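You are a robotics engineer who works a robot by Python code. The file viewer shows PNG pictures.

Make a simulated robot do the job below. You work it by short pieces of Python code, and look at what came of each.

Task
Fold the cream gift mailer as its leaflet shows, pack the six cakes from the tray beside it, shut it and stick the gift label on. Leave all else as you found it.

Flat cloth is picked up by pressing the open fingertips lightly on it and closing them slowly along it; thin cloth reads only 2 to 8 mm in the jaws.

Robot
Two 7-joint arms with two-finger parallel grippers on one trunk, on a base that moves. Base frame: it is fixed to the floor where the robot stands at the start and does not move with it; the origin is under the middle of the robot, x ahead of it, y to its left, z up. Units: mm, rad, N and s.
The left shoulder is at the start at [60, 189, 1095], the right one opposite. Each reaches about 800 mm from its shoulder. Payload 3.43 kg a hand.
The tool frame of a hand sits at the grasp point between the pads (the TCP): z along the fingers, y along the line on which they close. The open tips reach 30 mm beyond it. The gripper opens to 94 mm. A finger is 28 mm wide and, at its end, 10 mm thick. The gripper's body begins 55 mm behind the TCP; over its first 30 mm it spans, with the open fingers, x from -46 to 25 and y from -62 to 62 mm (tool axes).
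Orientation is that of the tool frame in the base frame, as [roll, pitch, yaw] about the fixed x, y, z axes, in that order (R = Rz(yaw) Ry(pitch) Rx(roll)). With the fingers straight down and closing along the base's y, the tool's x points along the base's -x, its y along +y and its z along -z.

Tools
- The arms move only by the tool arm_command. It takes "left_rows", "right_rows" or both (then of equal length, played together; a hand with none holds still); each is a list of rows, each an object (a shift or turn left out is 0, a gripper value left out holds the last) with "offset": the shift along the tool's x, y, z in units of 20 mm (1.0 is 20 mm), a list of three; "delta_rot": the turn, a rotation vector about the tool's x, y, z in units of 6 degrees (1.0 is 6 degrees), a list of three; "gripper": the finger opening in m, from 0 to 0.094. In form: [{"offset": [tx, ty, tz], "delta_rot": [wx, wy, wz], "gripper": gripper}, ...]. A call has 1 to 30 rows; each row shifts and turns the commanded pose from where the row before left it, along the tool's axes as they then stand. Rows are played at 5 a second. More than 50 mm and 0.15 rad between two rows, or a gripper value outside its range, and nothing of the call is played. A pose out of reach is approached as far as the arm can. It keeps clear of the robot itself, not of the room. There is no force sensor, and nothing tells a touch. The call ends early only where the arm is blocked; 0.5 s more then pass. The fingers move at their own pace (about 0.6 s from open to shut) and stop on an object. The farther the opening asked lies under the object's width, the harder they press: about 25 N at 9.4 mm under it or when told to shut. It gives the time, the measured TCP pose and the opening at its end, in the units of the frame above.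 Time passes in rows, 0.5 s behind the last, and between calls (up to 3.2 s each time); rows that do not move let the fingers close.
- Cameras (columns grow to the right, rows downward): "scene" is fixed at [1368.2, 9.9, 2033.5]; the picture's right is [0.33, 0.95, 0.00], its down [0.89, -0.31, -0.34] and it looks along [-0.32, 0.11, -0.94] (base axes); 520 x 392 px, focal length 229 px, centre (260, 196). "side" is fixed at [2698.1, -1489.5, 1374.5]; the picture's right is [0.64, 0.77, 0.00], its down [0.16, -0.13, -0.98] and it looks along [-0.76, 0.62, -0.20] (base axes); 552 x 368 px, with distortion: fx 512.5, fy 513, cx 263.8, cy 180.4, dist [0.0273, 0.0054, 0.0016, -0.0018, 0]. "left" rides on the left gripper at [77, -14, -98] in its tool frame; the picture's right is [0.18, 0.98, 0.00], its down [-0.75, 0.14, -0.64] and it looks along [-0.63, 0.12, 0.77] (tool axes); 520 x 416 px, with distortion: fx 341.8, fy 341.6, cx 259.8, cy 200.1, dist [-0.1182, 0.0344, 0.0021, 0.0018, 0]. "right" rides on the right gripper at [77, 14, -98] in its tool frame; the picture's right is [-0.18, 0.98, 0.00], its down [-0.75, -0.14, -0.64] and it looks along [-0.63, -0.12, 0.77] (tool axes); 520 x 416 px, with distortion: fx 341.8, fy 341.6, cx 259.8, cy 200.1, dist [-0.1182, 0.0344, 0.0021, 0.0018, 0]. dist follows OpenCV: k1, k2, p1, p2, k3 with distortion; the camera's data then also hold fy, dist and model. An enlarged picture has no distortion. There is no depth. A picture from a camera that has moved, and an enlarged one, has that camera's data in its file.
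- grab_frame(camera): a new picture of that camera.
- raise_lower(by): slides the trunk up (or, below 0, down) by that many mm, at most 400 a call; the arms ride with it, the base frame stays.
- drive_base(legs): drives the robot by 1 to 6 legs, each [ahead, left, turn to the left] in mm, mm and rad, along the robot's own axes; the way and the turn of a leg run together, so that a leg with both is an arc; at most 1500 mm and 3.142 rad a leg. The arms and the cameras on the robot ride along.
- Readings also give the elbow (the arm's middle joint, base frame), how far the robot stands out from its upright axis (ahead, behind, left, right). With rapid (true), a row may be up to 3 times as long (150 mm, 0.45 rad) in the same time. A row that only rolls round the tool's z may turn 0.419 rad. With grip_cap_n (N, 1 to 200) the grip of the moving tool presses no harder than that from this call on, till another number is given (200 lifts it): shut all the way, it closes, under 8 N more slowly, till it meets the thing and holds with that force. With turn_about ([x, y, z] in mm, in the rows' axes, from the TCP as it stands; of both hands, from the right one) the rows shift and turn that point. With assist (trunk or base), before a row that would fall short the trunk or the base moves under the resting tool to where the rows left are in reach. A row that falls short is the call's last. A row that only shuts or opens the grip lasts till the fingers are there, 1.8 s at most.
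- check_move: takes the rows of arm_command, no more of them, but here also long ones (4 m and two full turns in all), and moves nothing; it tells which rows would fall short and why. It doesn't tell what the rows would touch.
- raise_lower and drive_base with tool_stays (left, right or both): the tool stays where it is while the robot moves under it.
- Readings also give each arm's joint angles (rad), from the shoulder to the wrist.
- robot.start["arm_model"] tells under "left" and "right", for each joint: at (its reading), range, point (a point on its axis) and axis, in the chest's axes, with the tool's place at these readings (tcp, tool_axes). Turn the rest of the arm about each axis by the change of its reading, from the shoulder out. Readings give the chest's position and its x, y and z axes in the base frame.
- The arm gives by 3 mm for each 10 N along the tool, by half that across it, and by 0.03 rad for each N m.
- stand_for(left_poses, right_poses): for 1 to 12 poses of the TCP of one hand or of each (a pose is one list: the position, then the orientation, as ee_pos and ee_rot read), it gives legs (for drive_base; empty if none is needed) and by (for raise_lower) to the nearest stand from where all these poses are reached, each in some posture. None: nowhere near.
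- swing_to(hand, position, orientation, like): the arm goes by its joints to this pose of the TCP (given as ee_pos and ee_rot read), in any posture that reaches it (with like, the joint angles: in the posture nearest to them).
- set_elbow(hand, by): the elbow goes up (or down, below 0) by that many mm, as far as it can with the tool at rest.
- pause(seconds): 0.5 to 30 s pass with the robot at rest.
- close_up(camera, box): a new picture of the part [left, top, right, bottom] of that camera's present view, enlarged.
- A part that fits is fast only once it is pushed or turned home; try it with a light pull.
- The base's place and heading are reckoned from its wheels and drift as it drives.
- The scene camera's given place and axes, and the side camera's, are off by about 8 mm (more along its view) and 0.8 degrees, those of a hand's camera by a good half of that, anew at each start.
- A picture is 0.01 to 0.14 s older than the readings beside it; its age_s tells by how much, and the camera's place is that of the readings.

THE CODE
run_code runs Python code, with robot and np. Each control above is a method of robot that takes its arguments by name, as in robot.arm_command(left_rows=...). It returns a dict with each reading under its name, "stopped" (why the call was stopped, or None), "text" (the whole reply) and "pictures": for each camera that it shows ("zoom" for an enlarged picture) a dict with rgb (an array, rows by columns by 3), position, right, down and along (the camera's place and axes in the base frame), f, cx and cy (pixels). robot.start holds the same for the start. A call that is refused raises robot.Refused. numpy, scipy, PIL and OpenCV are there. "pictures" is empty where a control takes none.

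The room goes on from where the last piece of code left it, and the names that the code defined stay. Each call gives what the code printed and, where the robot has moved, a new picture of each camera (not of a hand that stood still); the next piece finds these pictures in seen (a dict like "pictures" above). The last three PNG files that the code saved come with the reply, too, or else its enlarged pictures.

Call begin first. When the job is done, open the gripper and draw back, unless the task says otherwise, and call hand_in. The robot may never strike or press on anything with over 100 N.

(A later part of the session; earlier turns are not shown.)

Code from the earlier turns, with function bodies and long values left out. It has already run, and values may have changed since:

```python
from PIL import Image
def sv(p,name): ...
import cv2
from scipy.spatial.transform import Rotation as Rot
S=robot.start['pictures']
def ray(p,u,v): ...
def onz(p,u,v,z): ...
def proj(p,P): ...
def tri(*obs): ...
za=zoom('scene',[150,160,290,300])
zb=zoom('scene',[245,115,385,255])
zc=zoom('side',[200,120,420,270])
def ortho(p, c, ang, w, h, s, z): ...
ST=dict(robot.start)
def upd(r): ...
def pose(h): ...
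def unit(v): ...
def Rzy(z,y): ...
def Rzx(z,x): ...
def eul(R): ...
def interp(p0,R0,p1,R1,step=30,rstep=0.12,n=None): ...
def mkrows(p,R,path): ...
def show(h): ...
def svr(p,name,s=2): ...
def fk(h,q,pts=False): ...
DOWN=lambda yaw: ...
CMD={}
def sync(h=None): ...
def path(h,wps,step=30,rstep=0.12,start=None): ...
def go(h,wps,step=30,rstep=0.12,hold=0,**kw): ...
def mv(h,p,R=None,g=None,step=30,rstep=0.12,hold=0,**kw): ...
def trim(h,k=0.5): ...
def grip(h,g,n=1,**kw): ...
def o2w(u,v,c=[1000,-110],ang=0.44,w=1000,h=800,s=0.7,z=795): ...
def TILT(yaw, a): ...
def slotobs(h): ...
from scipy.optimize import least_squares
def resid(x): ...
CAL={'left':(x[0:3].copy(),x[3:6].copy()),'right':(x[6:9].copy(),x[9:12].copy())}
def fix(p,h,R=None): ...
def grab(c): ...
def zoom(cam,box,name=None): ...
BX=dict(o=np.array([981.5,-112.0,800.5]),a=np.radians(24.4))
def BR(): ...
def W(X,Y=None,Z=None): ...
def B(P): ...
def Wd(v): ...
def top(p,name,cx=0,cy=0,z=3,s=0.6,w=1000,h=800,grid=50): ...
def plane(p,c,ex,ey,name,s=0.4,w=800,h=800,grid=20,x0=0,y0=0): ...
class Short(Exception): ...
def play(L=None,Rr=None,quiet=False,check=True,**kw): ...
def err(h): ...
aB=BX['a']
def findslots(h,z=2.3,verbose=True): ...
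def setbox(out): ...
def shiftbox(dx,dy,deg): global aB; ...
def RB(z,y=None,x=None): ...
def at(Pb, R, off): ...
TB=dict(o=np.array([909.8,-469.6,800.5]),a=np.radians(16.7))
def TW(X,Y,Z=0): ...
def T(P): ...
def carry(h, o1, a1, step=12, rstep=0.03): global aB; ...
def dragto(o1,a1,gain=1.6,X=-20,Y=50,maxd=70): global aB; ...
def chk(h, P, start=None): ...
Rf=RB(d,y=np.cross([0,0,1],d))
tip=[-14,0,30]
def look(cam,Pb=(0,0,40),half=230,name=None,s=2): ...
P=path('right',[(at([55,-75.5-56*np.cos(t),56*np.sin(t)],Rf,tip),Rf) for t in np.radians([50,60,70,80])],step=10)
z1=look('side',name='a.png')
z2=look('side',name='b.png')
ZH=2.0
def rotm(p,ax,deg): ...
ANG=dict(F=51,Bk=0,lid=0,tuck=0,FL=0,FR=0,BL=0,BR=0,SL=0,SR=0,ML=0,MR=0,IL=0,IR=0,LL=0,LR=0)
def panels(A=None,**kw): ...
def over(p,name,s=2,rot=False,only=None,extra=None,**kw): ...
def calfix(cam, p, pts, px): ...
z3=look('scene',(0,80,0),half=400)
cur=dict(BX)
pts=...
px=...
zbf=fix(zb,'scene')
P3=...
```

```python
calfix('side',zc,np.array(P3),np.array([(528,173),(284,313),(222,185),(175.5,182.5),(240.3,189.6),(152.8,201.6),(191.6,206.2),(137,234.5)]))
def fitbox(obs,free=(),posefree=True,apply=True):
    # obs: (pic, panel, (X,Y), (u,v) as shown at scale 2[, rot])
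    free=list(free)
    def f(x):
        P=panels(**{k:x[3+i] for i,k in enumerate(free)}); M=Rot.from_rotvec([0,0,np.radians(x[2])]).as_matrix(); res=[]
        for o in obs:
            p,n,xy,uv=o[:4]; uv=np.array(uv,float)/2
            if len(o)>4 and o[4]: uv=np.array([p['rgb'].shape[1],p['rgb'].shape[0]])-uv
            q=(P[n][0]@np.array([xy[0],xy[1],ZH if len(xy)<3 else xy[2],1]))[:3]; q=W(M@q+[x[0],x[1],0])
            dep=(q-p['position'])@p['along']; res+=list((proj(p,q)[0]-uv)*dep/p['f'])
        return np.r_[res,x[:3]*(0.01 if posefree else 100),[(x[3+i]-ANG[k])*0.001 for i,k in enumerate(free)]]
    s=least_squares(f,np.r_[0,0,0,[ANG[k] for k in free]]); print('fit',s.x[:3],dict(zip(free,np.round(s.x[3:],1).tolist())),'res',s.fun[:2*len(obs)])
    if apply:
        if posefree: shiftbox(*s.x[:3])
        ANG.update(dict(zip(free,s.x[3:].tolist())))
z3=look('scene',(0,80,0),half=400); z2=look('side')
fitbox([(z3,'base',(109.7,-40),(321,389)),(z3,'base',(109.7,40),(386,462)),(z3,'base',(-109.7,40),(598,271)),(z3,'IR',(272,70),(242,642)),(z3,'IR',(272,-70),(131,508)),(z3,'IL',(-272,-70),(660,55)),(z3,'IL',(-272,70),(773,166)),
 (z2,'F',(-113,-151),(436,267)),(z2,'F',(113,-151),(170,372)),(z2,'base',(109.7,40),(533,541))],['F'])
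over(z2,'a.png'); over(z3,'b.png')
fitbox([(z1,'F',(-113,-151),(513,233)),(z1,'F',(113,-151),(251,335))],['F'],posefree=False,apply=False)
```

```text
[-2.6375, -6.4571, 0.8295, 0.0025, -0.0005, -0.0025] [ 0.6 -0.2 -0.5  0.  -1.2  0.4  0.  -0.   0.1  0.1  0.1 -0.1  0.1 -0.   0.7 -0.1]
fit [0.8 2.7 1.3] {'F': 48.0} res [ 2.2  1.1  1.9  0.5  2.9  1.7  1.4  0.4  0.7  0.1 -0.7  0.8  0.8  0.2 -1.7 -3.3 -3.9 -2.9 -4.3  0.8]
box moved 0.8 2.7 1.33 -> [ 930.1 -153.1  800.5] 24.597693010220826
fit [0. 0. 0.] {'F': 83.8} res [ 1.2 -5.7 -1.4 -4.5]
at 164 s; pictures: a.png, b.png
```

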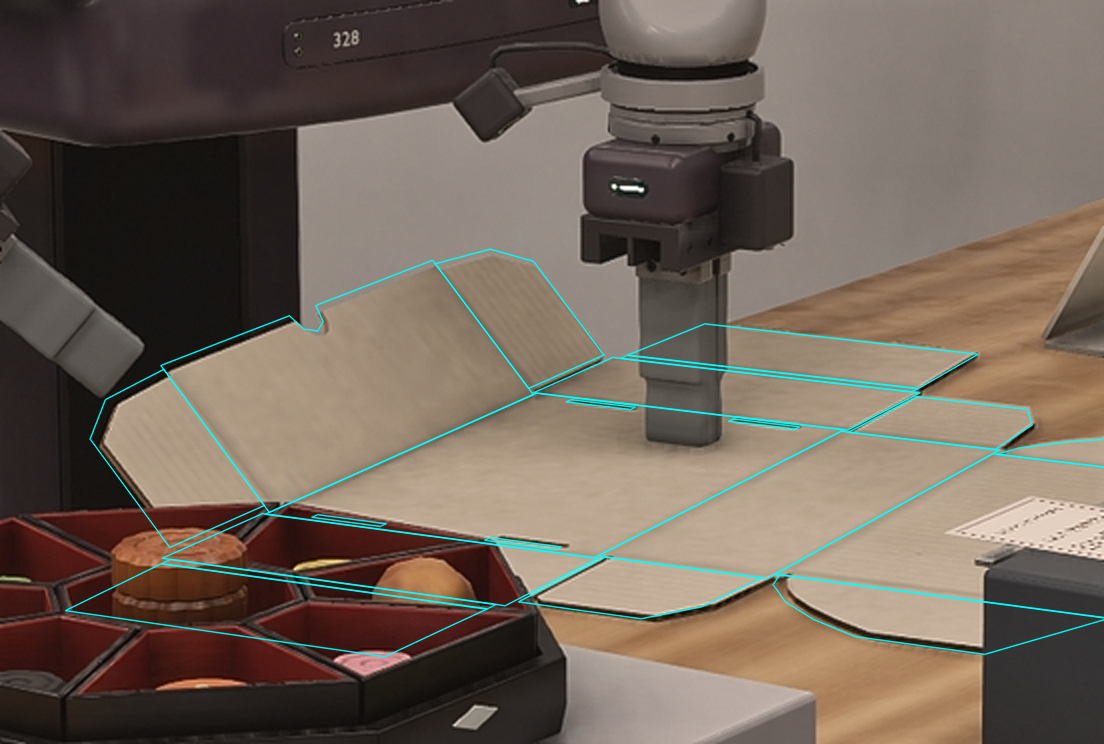

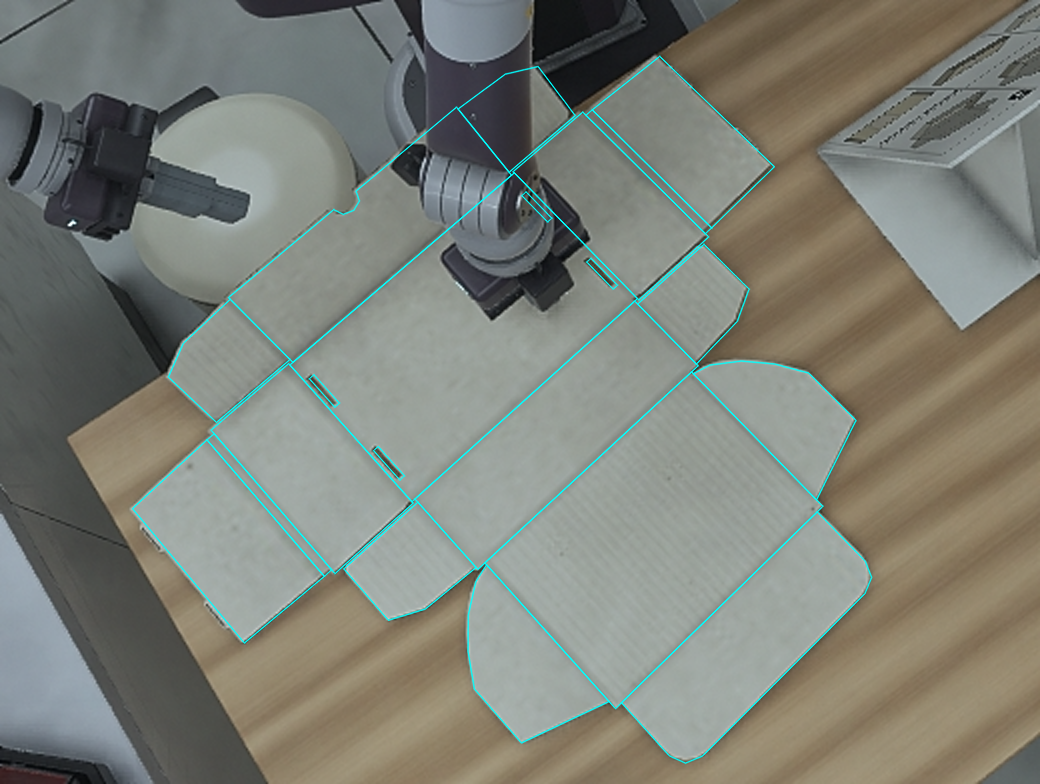

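```python
ZH=1.0
wp=[(at([50,-75.5-56*np.cos(t),56*np.sin(t)],Rf,tip),Rf) for t in np.radians([40,55,70,80,90,100,110,116,122])]
P=path('right',wp,step=10)
play(Rr=P+[P[-1]]*2)
z1=look('side'); over(z1,'a.png',F=128)
go('right',[(at([50,-90,60],Rf,tip),Rf),(at([60,-140,60],Rf,tip),Rf)],step=15,hold=3)
z2=look('side'); over(z2,'b.png',F=90)
```

```text
right B [ 69.9 -72.2  56.8] errB [-0.9 -2.5 -0.4] rerr [0.001, -0.001, 0.004] g 0.1 q [0.85, 0.1, 1.25, 1.56, 1.12, 0.92, -2.87] t 168.0
right B [  80.6 -164.9   70.3] errB [-0.2 -1.   0.6] rerr [0.001, -0.001, 0.004] g 0.1 q [1.21, 0.04, 1.23, 1.66, 0.81, 0.97, -2.94] t 170.3
at 170 s; pictures: scene, right, side, a.png, b.png
```

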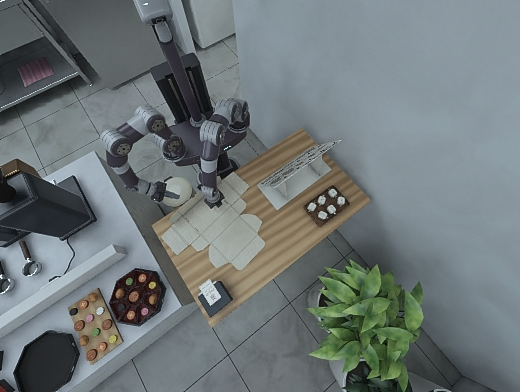

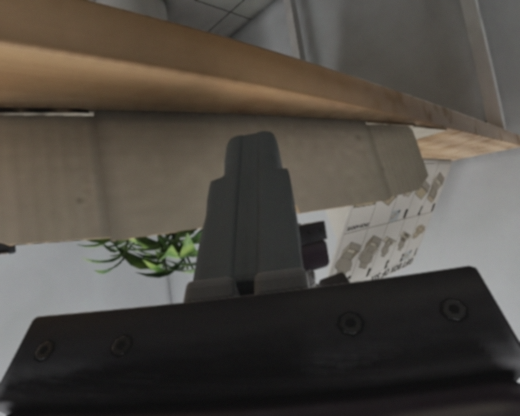

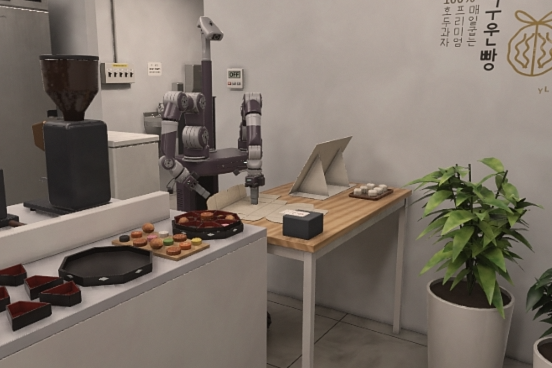

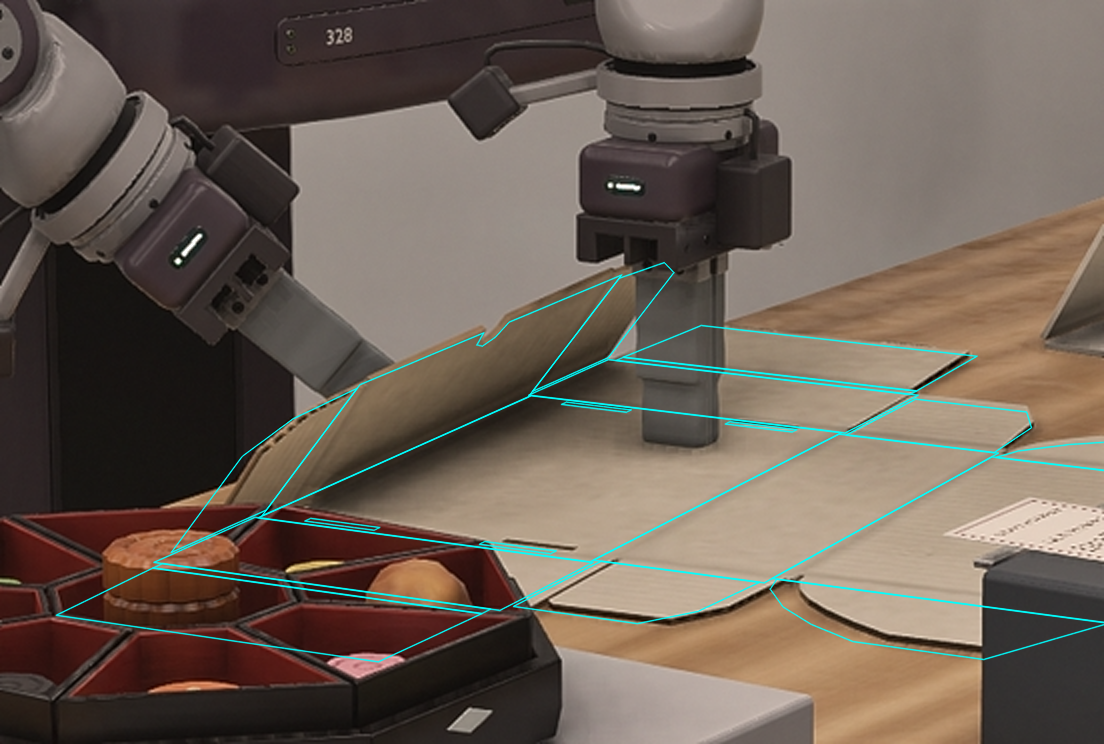

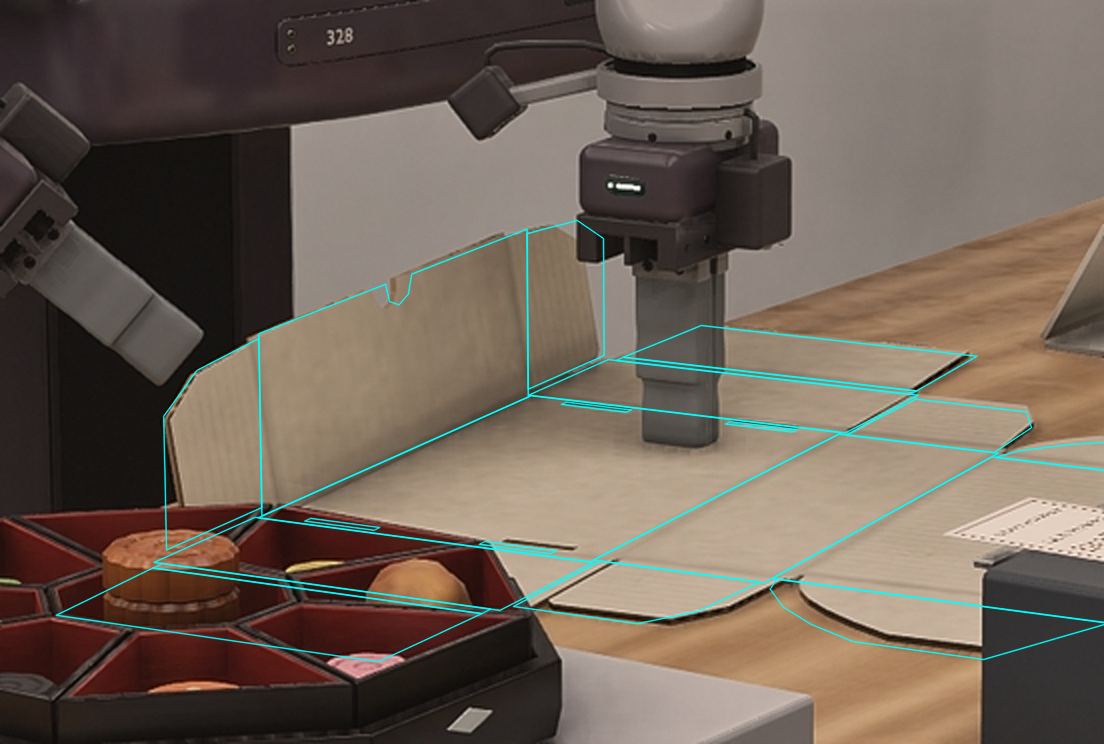

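```python
p,R=CMD['left']; mv('left',p+[0,0,25],step=10,quiet=True)
shiftbox(0,2,2.3)
mv('left',W(-30,25,60),DOWN(aB),g=94,hold=3,quiet=True)
s=findslots('left'); 
z3=look('scene',(0,80,0),half=400); over(z3,'a.png',F=80)
```

```text
box moved 0 2 2.3 -> [ 931.9 -152.3  800.5] 26.897693010220827
slots {}
at 172 s; pictures: scene, left, side, a.png
```

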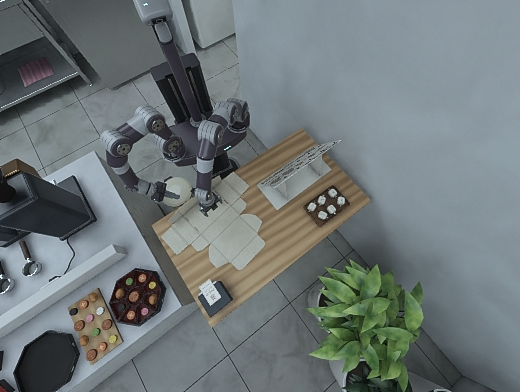

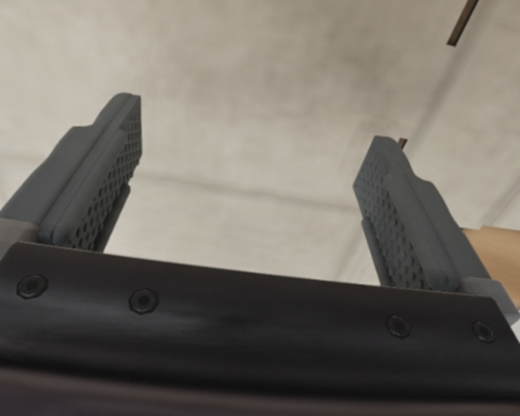

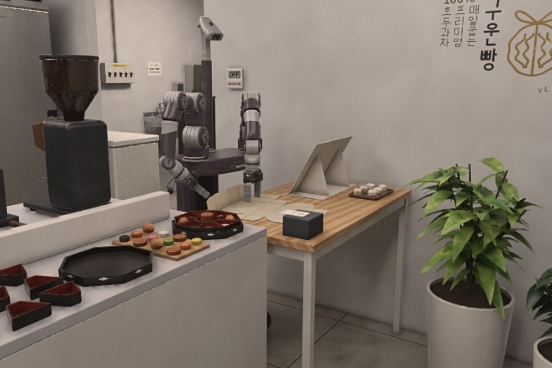

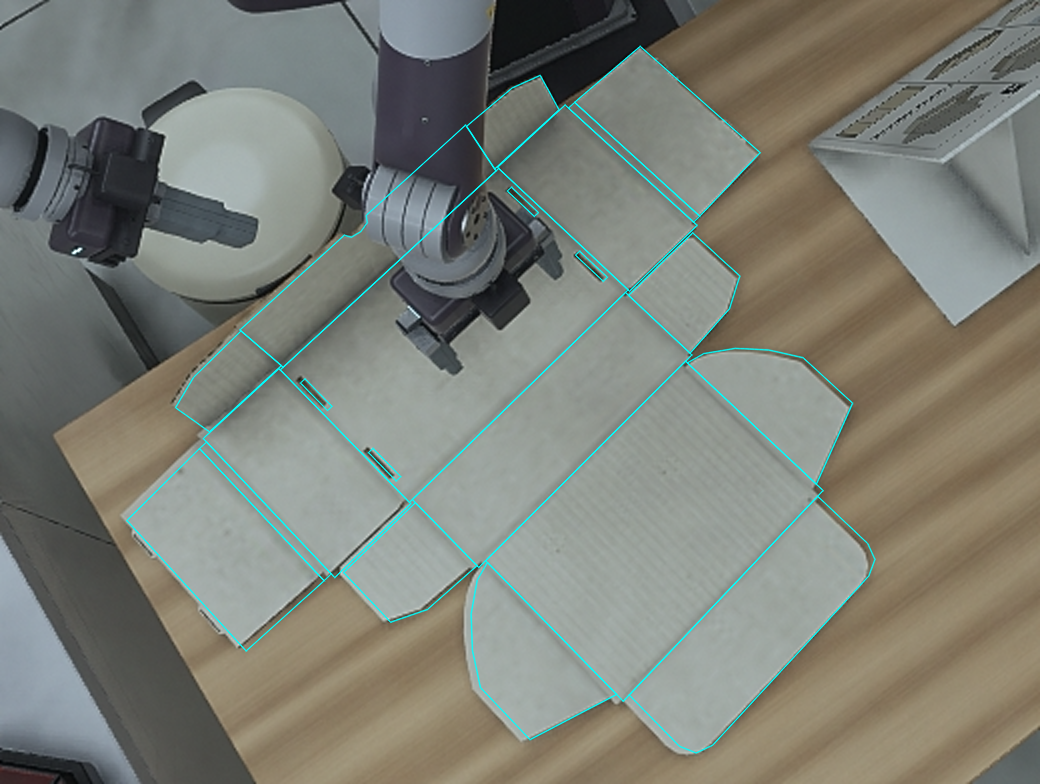

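```python
from scipy.ndimage import map_coordinates, gaussian_filter
from matplotlib.path import Path as MP
```

```text
Traceback (most recent call last):
  File "code40", line 3, in <module>
    from matplotlib.path import Path as MP
ModuleNotFoundError: No module named 'matplotlib'
at 172 s; pictures: none, as the robot has not moved
```

```python
from scipy.ndimage import map_coordinates, gaussian_filter
def flatpolys():
    z={k:0 for k in ANG}; return {n:v[1][:,:2] for n,v in panels(z).items()}
FP=flatpolys()
def freeedges():
    E=[]
    for n,poly in FP.items():
        if n=='base' or n[0]=='M': continue
        m=len(poly)
        if n.startswith('slot'): continue
        if n=='F': idx=range(2,m-1)
        elif n in('Bk','lid'): idx=[]
        elif n=='tuck': idx=range(1,m)
        else: idx=range(0,m-1)
        for i in idx:
            if n[0]=='S' and i==1: continue
            a,b=poly[i],poly[(i+1)%m]; L=np.linalg.norm(b-a); k=max(1,int(L/7))
            for t in (np.arange(k)+.5)/k: E.append((n,a+(b-a)*t,(b-a)/L))
    return E
FE=freeedges()
def hidden(Pn,o,pts,names):
    h=np.zeros(len(pts),bool)
    for n,(M,_) in Pn.items():
        if n.startswith('slot'): continue
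        Mi=np.linalg.inv(M); a=Mi[:3,:3]@o+Mi[:3,3]; b=pts@Mi[:3,:3].T+Mi[:3,3]
        t=(ZH-a[2])/(b[:,2]-a[2]+1e-9); q=a+(b-a)*t[:,None]; L=np.linalg.norm(b-a,axis=1)
        c=FP[n].astype(np.float32)
        for i in np.where((t>0)&((1-t)*L>4))[0]:
            if names[i]!=n and cv2.pointPolygonTest(c,(float(q[i,0]),float(q[i,1])),False)>0: h[i]=True
    return h
def armhide(o,Pw,skip=None):
    h=np.zeros(len(Pw),bool)
    for a in('left','right'):
        p,R=pose(a); _,_,J=fk(a,ST[a+'_joint angles'],True); g=ST[a+'_gripper_width']/2
        sph=[(p+R@np.array([0,s*(g+7),z]),18) for s in(-1,1) for z in(20,0,-20,-40)]
        if a!=skip:
            sph+=[(p+R@np.array([-8,y,-85]),46) for y in(-25,25)]+[(p+R@np.array([85,0,-105]),32),(p+R@np.array([0,0,-150]),48)]
            for i in range(1,6):
                for t in(0,.33,.66): sph.append((J[i]+(J[i+1]-J[i])*t,58))
        else:
            l=(Pw-o)@R; h|=(l[:,2]<0.62*(-l[:,0]))  # behind the gripper's body
        D=Pw-o; L=np.linalg.norm(D,axis=1); D=D/L[:,None]
        for c,r in sph:
            t=D@(c-o); d=np.linalg.norm((c-o)-t[:,None]*D,axis=1); h|=(d<r)&(t>0)&(t<L)
    return h
def autofit(pics,free=(),posefree=True,use=None,apply=True,rng=(10,5,3)):
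    free=list(free); E=[e for e in FE if use is None or e[0] in use]; names=[e[0] for e in E]
    xy=np.array([[e[1][0],e[1][1],ZH,1] for e in E]); tg=np.array([[e[2][0],e[2][1],0,0] for e in E])
    def model(x):
        P=panels(**{k:x[3+i] for i,k in enumerate(free)}); M=Rot.from_rotvec([0,0,np.radians(x[2])]).as_matrix()
        Ms=np.array([P[n][0] for n in names]); q=np.einsum('nij,nj->ni',Ms,xy)[:,:3]; t=np.einsum('nij,nj->ni',Ms,tg)[:,:3]
        return P,q,W(q@M.T+[x[0],x[1],0]),W((q+t)@M.T+[x[0],x[1],0])
    x=np.r_[0,0,0,[ANG[k] for k in free]].astype(float); x0=x.copy()
    G=[gaussian_filter(np.asarray(p['rgb']).astype(float),(1,1,0)) for p,_ in pics]
    for r in rng:
        P,q,Pw,Pt=model(x); T_=[]
        for (p,cam),g in zip(pics,G):
            u=proj(p,Pw); t=proj(p,Pt)-u; tl=np.linalg.norm(t,axis=1); nn=np.c_[-t[:,1],t[:,0]]/tl[:,None]
            D=Pw-p['position']; dep=D@p['along']; sc=p['f']/dep
            ok=(dep/np.linalg.norm(D,axis=1)>0.65)&(u[:,0]>5)&(u[:,1]>5)&(u[:,0]<g.shape[1]-5)&(u[:,1]<g.shape[0]-5)
            ok&=~hidden(P,B(p['position']),q,names)&~armhide(p['position'],Pw,cam)
            ii=np.where(ok)[0]
            if not len(ii): continue
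            ss=np.linspace(-r,r,41); pos=u[ii,None,:]+ss[None,:,None]*(sc[ii,None]*nn[ii])[:,None,:]
            gr=0
            for c in range(3):
                f=lambda Q:map_coordinates(g[...,c],[Q[...,1]-.5,Q[...,0]-.5],order=1,mode='nearest')
                gr=gr+(f(pos+nn[ii,None,:])-f(pos-nn[ii,None,:]))**2
            gr=np.sqrt(gr); k=(gr*(1-0.3*(ss/r)**2)).argmax(1); good=(gr.max(1)>9)&(k>0)&(k<40)
            T_.append((p,ii[good],pos[np.arange(len(ii)),k][good],nn[ii][good],sc[ii][good]))
        def f(x):
            Pw=model(x)[2]
            return np.concatenate([((proj(p,Pw[i])-t)*n).sum(1)/s for p,i,t,n,s in T_]+[x[:3]*(0.05 if posefree else 100),(x[3:]-x0[3:])*0.03])
        s=least_squares(f,x,loss='cauchy',f_scale=r/5+0.5); x=s.x
    print('autofit',x[:3],dict(zip(free,np.round(x[3:],1).tolist())),'n',[len(t[1]) for t in T_],'med',round(float(np.median(abs(s.fun))),2))
    if apply:
        if posefree: shiftbox(*x[:3])
        ANG.update(dict(zip(free,x[3:].tolist())))
ANG['F']=80
z2=look('side')
autofit([(z3,'scene'),(z2,'side')],['F'])
mv('left',W(-30,25,24),DOWN(aB),step=8,hold=1)
wp=[(at([45,-75.5-56*np.cos(t),56*np.sin(t)],Rf,tip),Rf) for t in np.radians([65,80,90,100,110,118,124,128])]
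P=path('right',wp,step=10)
play(Rr=P+[P[-1]]*2)
z1=look('side'); ANG['F']=130; autofit([(z1,'side'),(look('scene',(0,80,0),half=400),'scene')],['F']); over(z1,'a.png')
go('right',[(at([50,-90,60],Rf,tip),Rf),(at([60,-140,60],Rf,tip),Rf)],step=15,hold=3)
z2=look('side'); ANG['F']=86; autofit([(z2,'side'),(look('scene',(0,80,0),half=400),'scene')],['F']); over(z2,'b.png')
```

```text
autofit [ 1.6 -0.9 -0.7] {'F': 80.2} n [319, 229] med 0.82
box moved 1.6 -0.9 -0.69 -> [ 931.9 -154.1  800.5] 26.20935286191638
left B [-30.2  24.9  32.6] errB [-0.2 -0.1  8.6] rerr [0.004, -0.001, 0.004] g 93.7 q [-0.8, 0.88, 0.22, 1.41, -0.0, 0.63, 1.11] t 173.7
right B [ 65.7 -68.8  54. ] errB [ 0.7 -3.2  0.2] rerr [-0.006, -0.001, 0.007] g 0.1 q [0.83, 0.14, 1.25, 1.54, 1.14, 0.91, -2.88] t 176.8
autofit [0.5 0.  0.2] {'F': 132.6} n [208, 324] med 0.78
box moved 0.5 0.0 0.23 -> [ 932.1 -154.4  800.5] 26.437878301316577
right B [  79.4 -163.8   69.5] errB [-0.5  0.8 -0.2] rerr [0.003, -0.001, 0.003] g 0.1 q [1.19, 0.1, 1.22, 1.62, 0.83, 0.96, -2.95] t 179.1
autofit [-0.   0.5  0. ] {'F': 91.2} n [223, 312] med 0.75
box moved -0.0 0.5 0.02 -> [ 932.5 -154.2  800.5] 26.45956358457256
at 179 s; pictures: scene, right, left, side, a.png, b.png
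```

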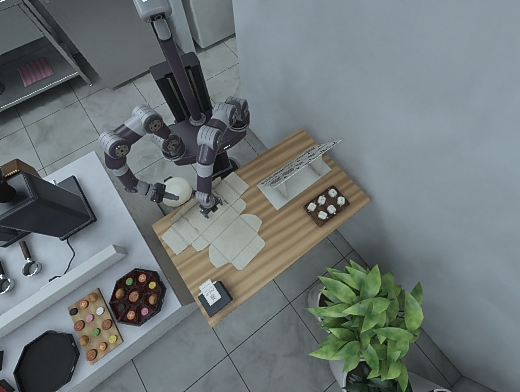

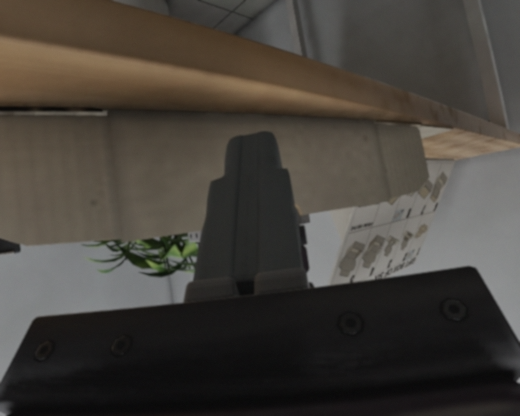

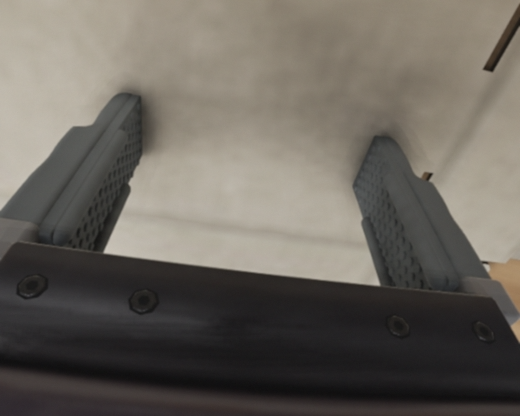

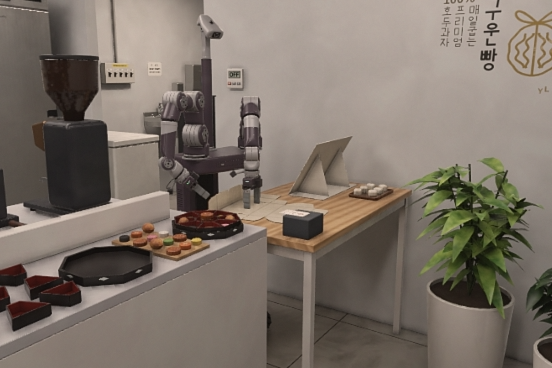

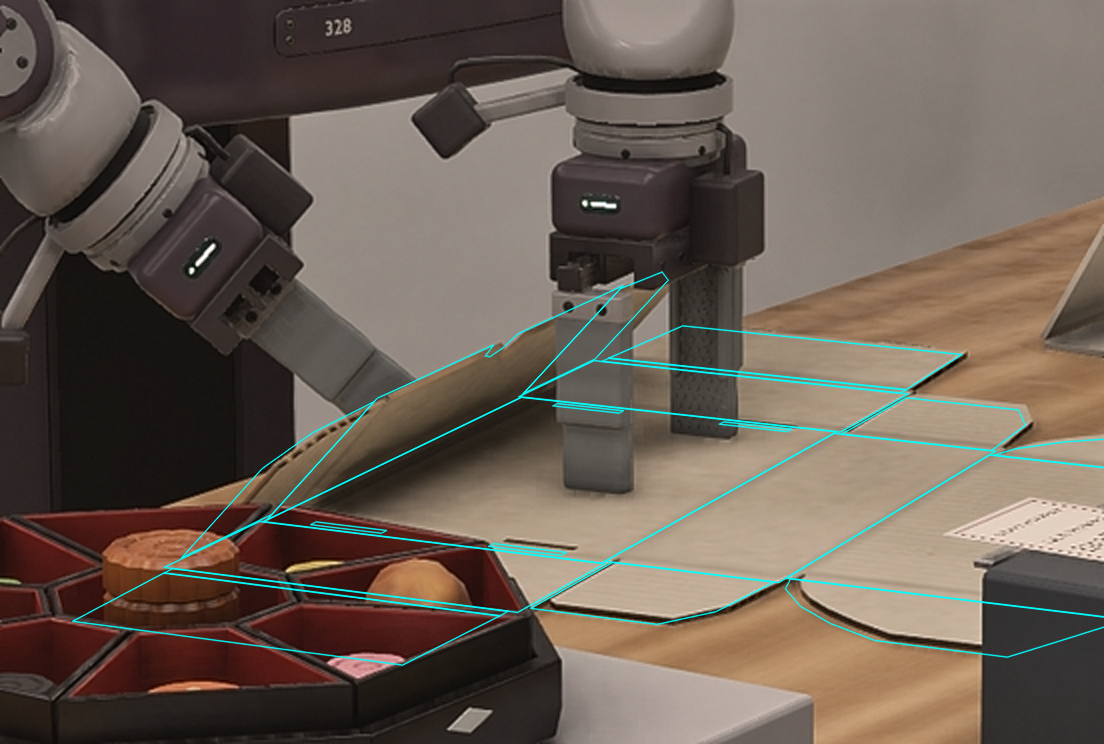

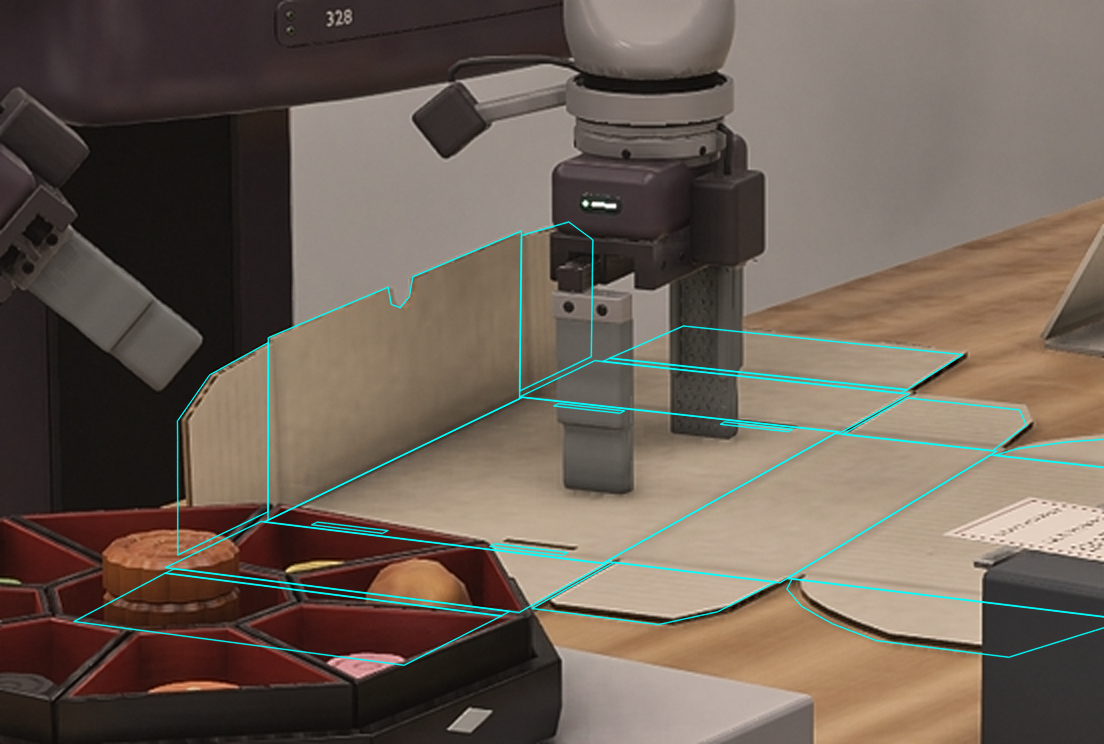

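```python
ANG['F']=89
go('right',[(at([90,-180,130],Rf,tip),Rf),(TW(-70,-90,230),DOWN(TB['a']+0.5),94)])
p,R=CMD['left']; mv('left',p+[0,0,25],step=10,quiet=True)
mv('left',W(-35,-10,135),g=50)
mv('left',W(-35,-76,135),DOWN(aB+np.pi/2),rstep=0.14,hold=2); trim('left')
pl=grab('left'); over(pl,'a.png',rot=True)
```

```text
right B [ 188.  -237.9  229.5] errB [-0.  -0.2 -0.5] rerr [0.002, 0.003, 0.008] g 94.1 q [1.04, 0.01, 0.25, 2.15, 0.0, 0.73, -1.69] t 182.5
left B [-32.3 -10.  137.9] errB [2.7 0.  2.9] rerr [-0.001, -0.002, -0.005] g 49.8 q [-0.86, 0.59, 0.29, 1.47, 0.0, 0.78, 1.16] t 184.8
left B [-34.4 -77.2 135.5] errB [ 0.6 -1.2  0.5] rerr [0.004, 0.005, -0.001] g 49.8 q [-1.0, 0.51, 0.32, 1.57, -0.0, 0.75, 2.89] t 187.7
at 188 s; pictures: scene, right, left, side, a.png
```

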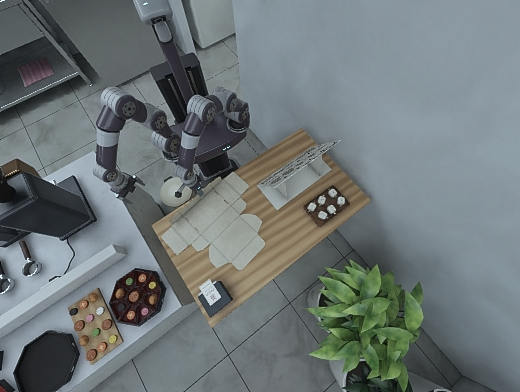

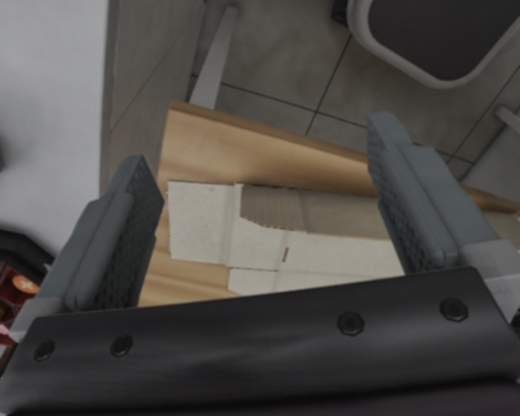

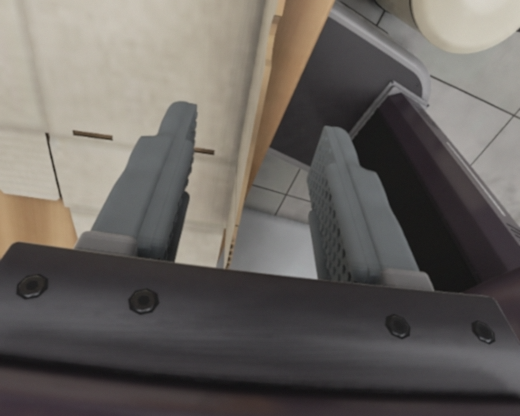

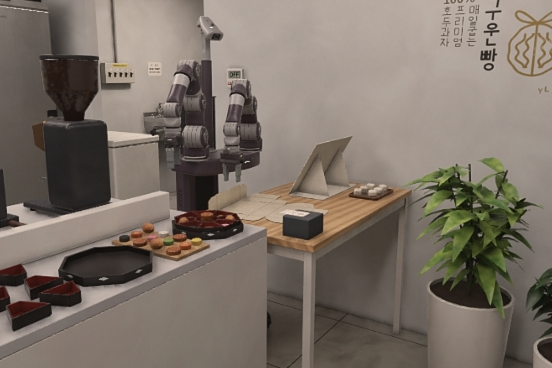

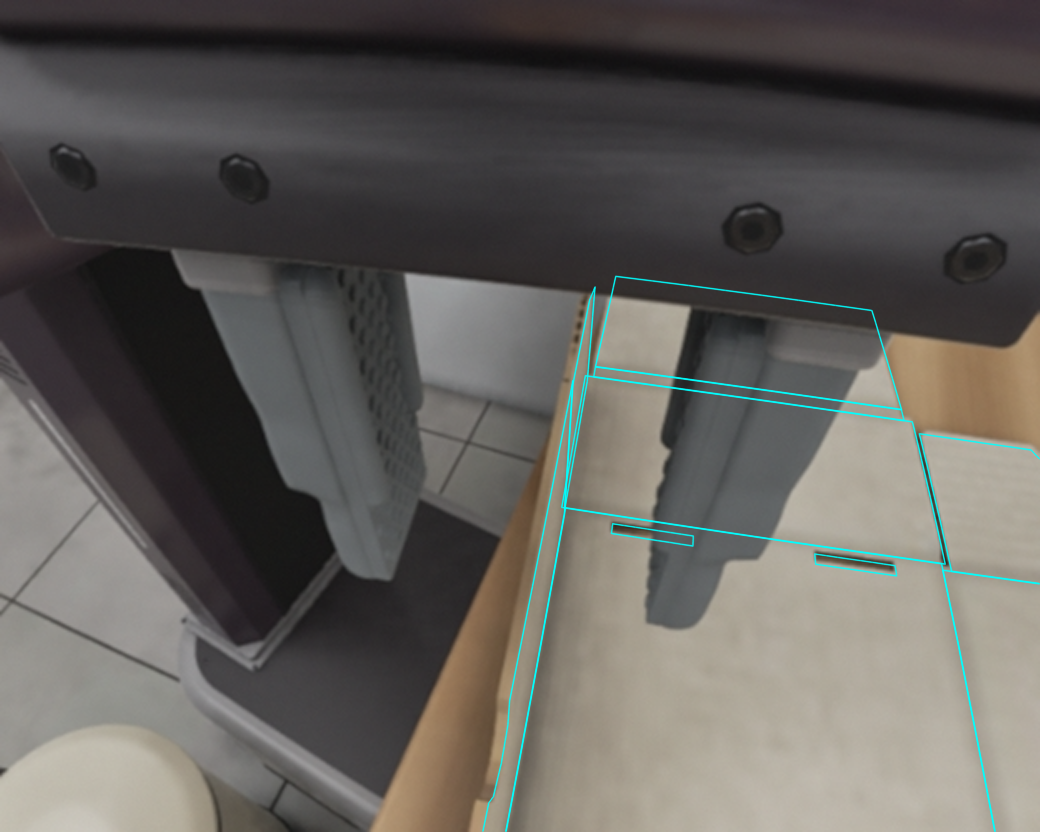

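```python
ANG['F']=87.5
mv('left',W(-35,-77,52),step=20,hold=1)
grip('left',0,grip_cap_n=30)
a0=TB['a']
carry('left',TW(-312,70),a0-np.radians(5),step=10,rstep=0.05)
carry('left',TW(-315,62),a0-np.radians(45),step=10,rstep=0.05)
z3=look('scene',(0,80,0),half=450); autofit([(z3,'scene')],apply=False); over(z3,'a.png')
```

```text
left B [-33.5 -78.8  52.2] errB [ 1.5 -1.8  0.2] rerr [0.001, 0.002, -0.005] g 49.8 q [-1.01, 0.66, 0.4, 1.52, -0.0, 0.57, 2.89] t 189.4
left B [-33.8 -78.5  52.4] errB [ 1.2 -1.5  0.4] rerr [-0.004, -0.005, -0.004] g 7.3 q [-1.01, 0.66, 0.4, 1.52, 0.0, 0.56, 2.88] t 189.9
left B [-34.5 -78.2  53.7] errB [ 0.5 -1.2  1.7] rerr [0.002, -0.007, 0.0] g 7.2 q [-1.05, 0.52, 0.48, 1.7, -0.01, 0.43, 2.69] t 191.9
left B [-35.6 -76.4  53.4] errB [-0.6  0.6  1.4] rerr [0.008, -0.009, 0.004] g 7.2 q [-0.91, 0.46, 0.52, 1.77, 0.01, 0.37, 1.83] t 195.1
autofit [ 0.6 -0.1  0.1] {} n [305] med 0.6
at 195 s; pictures: scene, left, side, a.png
```

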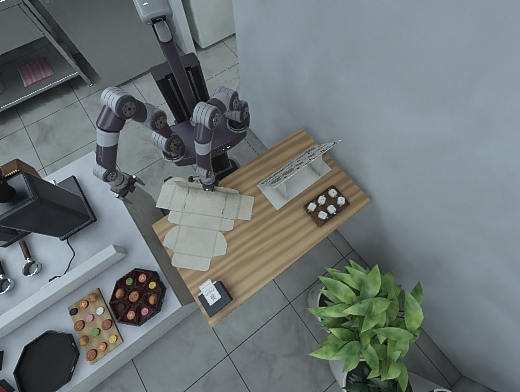

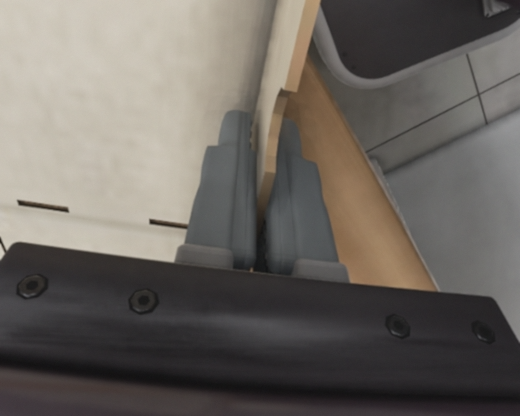

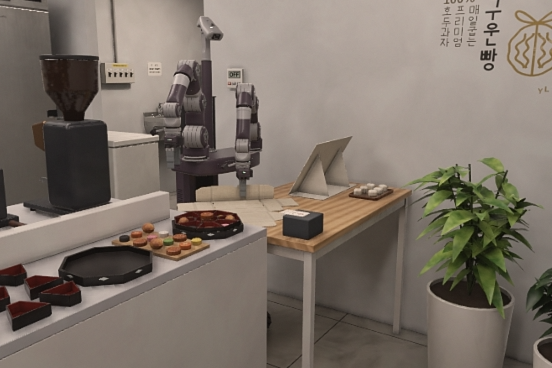

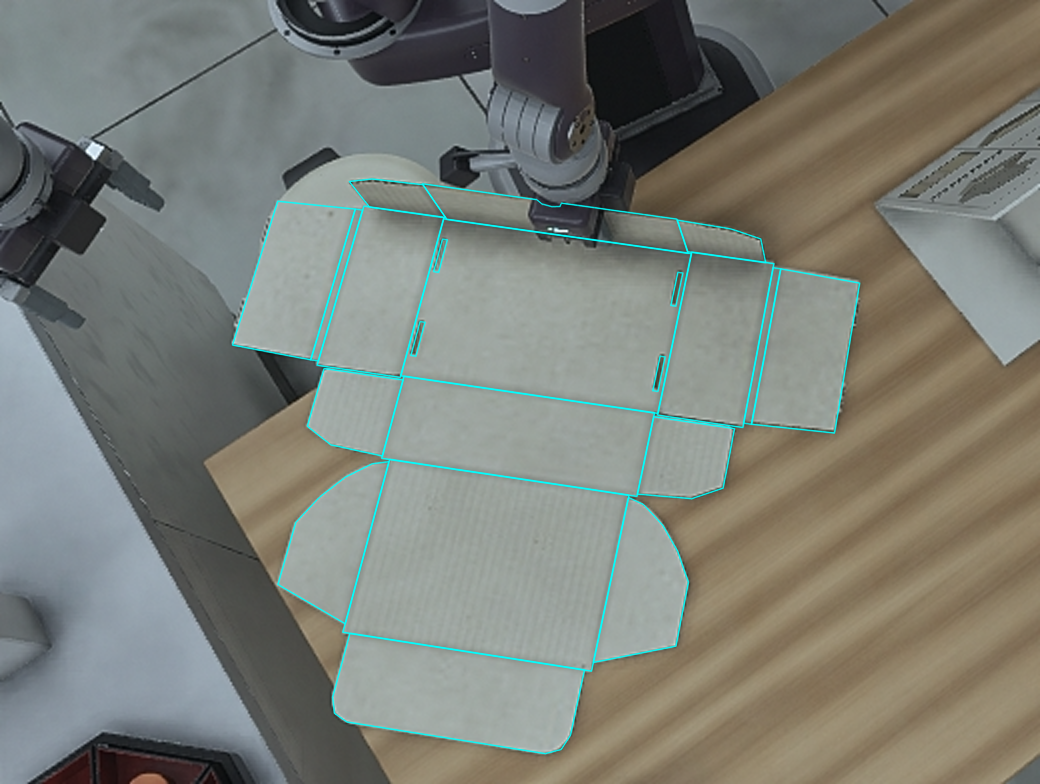

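```python
carry('left',TW(-335,68),a0-np.radians(90),step=10,rstep=0.05)
z3=look('scene',(0,80,0),half=450); autofit([(z3,'scene')]); over(z3,'a.png')
def nrm(t): return np.array([0,-np.sin(t),np.cos(t)])   # push direction on the back wall
def rad(t): return np.array([0,np.cos(t),np.sin(t)])
def bw_pose(deg,dB,r=55,X=95,off=0,xv=None):
    t=np.radians(deg); d=unit(dB); xx=-nrm(t) if xv is None else xv
    R=RB(d,x=xx)
    return at(np.array([X,75.5,1])+rad(t)*r-nrm(t)*(4+off),R,[-14,0,30]),R
def dfun(deg,al,be):
    t=np.radians(deg); return unit(np.array([-1,0,0])+np.tan(np.radians(al))*nrm(t)-np.tan(np.radians(be))*rad(t))
for al0,be0 in[(24,20),(24,30),(24,40)]:
  for al1,be1 in[(35,25),(45,20),(45,35)]:
    wps=[]
    for deg in [0,20,40,60,80,100,120,135]:
        k=min(1,deg/100); wps.append(bw_pose(deg,dfun(deg,al0+(al1-al0)*k,be0+(be1-be0)*k)))
    s=robot.stand_for(right_poses=[list(p)+eul(R) for p,R in wps],left_poses=[list(W(0,0,30))+eul(DOWN(aB))])
    print(al0,be0,al1,be1,s['text'])
```

```text
left B [-36.6 -76.5  53.2] errB [-1.6  0.5  1.2] rerr [0.006, -0.005, 0.002] g 7.2 q [-0.72, 0.53, 0.48, 1.67, 0.02, 0.45, 0.86] t 198.7
autofit [0.  1.7 0.1] {} n [265] med 0.61
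box moved 0.0 1.7 0.05 -> [ 879.1 -130.8  800.5] -73.24984226731944
24 20 35 25 legs: [[-75.0, 0.0, 0.0], [0.0, 0.0, -0.262]]
by: 0.0
24 20 45 20 legs: [[-75.0, 0.0, 0.0], [0.0, 0.0, -0.262]]
by: 0.0
24 20 45 35 legs: [[-75.0, 0.0, 0.0], [0.0, 0.0, -0.262]]
by: 0.0
24 30 35 25 legs: [[-75.0, 0.0, 0.0], [0.0, 0.0, -0.262]]
by: 0.0
24 30 45 20 legs: [[-75.0, 0.0, 0.0], [0.0, 0.0, -0.262]]
by: 0.0
24 30 45 35 legs: [[-75.0, 0.0, 0.0], [0.0, 0.0, -0.262]]
by: 0.0
24 40 35 25 legs: [[-75.0, 0.0, 0.0], [0.0, 0.0, -0.262]]
by: 0.0
24 40 45 20 legs: [[-75.0, 0.0, 0.0], [0.0, 0.0, -0.262]]
by: 0.0
24 40 45 35 legs: [[-75.0, 0.0, 0.0], [0.0, 0.0, -0.262]]
by: 0.0
at 199 s; pictures: scene, left, side, a.png
```

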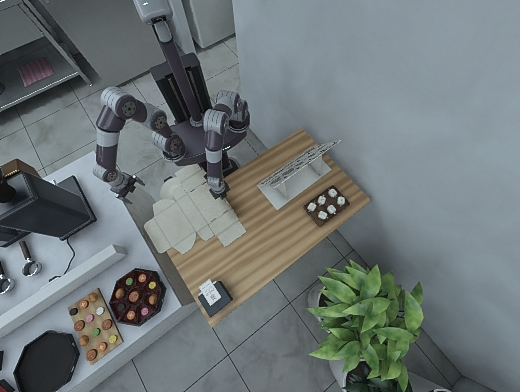

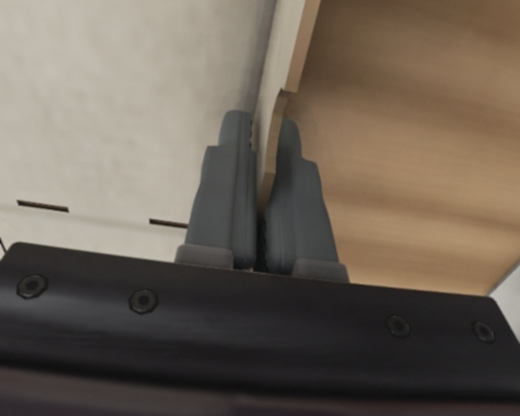

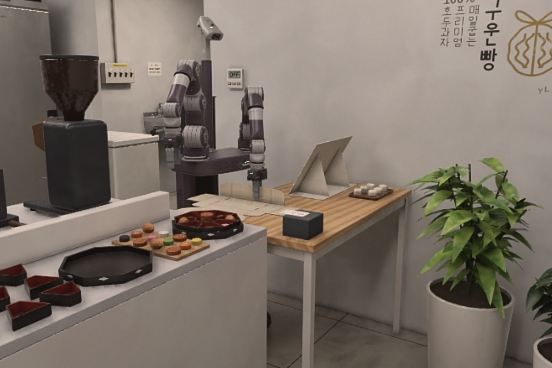

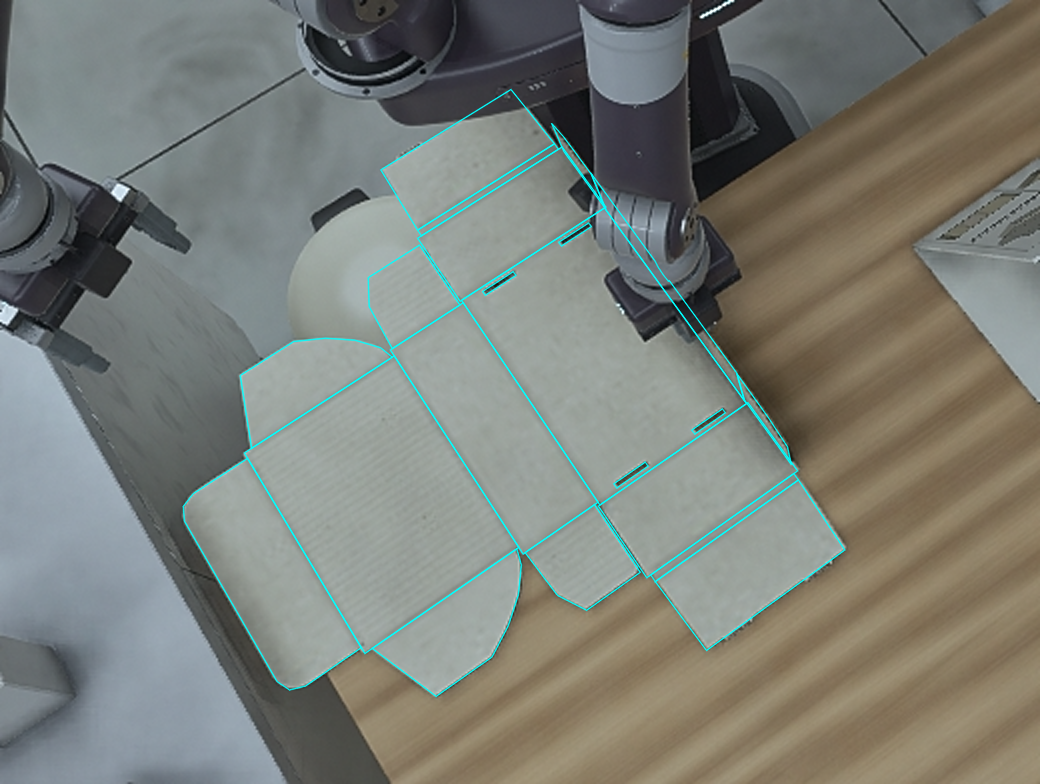

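```python
grip('left',40,n=2)
mv('left',W(-35,-77,140),step=20)
mv('left',W(-60,-10,170),DOWN(TB['a']),g=94)
def drive(legs,**kw):
    r=upd(robot.drive_base(legs=legs,**kw)); upd(robot.pause(seconds=0.5)); sync()
    print(r['stopped'],'robot',ST['robot x, y, heading'],'T',T([*ST['robot x, y, heading'][:2],800]),'chest',ST['chest position'])
drive([[-100,0,0]])
s=findslots('left'); s.update(findslots('right'))
z3=look('scene',(0,80,0),half=450); autofit([(z3,'scene')],apply=False)
pl=grab('left'); pr=grab('right'); autofit([(pl,'left'),(pr,'right')],apply=False); over(pl,'a.png',rot=True); over(pr,'b.png',rot=True)
```

```text
left B [-36.3 -76.9  51.7] errB [-1.2  1.7 -0.3] rerr [0.008, 0.002, 0.004] g 40.2 q [-0.73, 0.53, 0.49, 1.67, 0.01, 0.44, 0.86] t 200.1
left B [-34.6 -75.9 139.8] errB [ 0.4  1.1 -0.2] rerr [0.008, 0.004, 0.004] g 40.2 q [-0.73, 0.35, 0.39, 1.73, 0.01, 0.65, 0.87] t 201.5
left B [-61.2 -10.  168.9] errB [-1.2  0.  -1.1] rerr [0.002, -0.004, -0.004] g 94.1 q [-0.78, 0.54, 0.26, 1.44, 0.0, 0.9, 0.91] t 202.6
None robot [440.6, -49.2, 0.155] T [-537.5 -328.6   -0.5] chest [440.0, -46.2, 1096.3]
slots {0: array([-110.2,  -42.4]), 1: array([-110.9,   37.8])}
slots {}
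autofit [ 0.3 -0.7  0. ] {} n [264] med 0.68
autofit [-4.4 -1.   0.2] {} n [57, 96] med 0.87
at 205 s; pictures: scene, right, left, side, a.png, b.png
```

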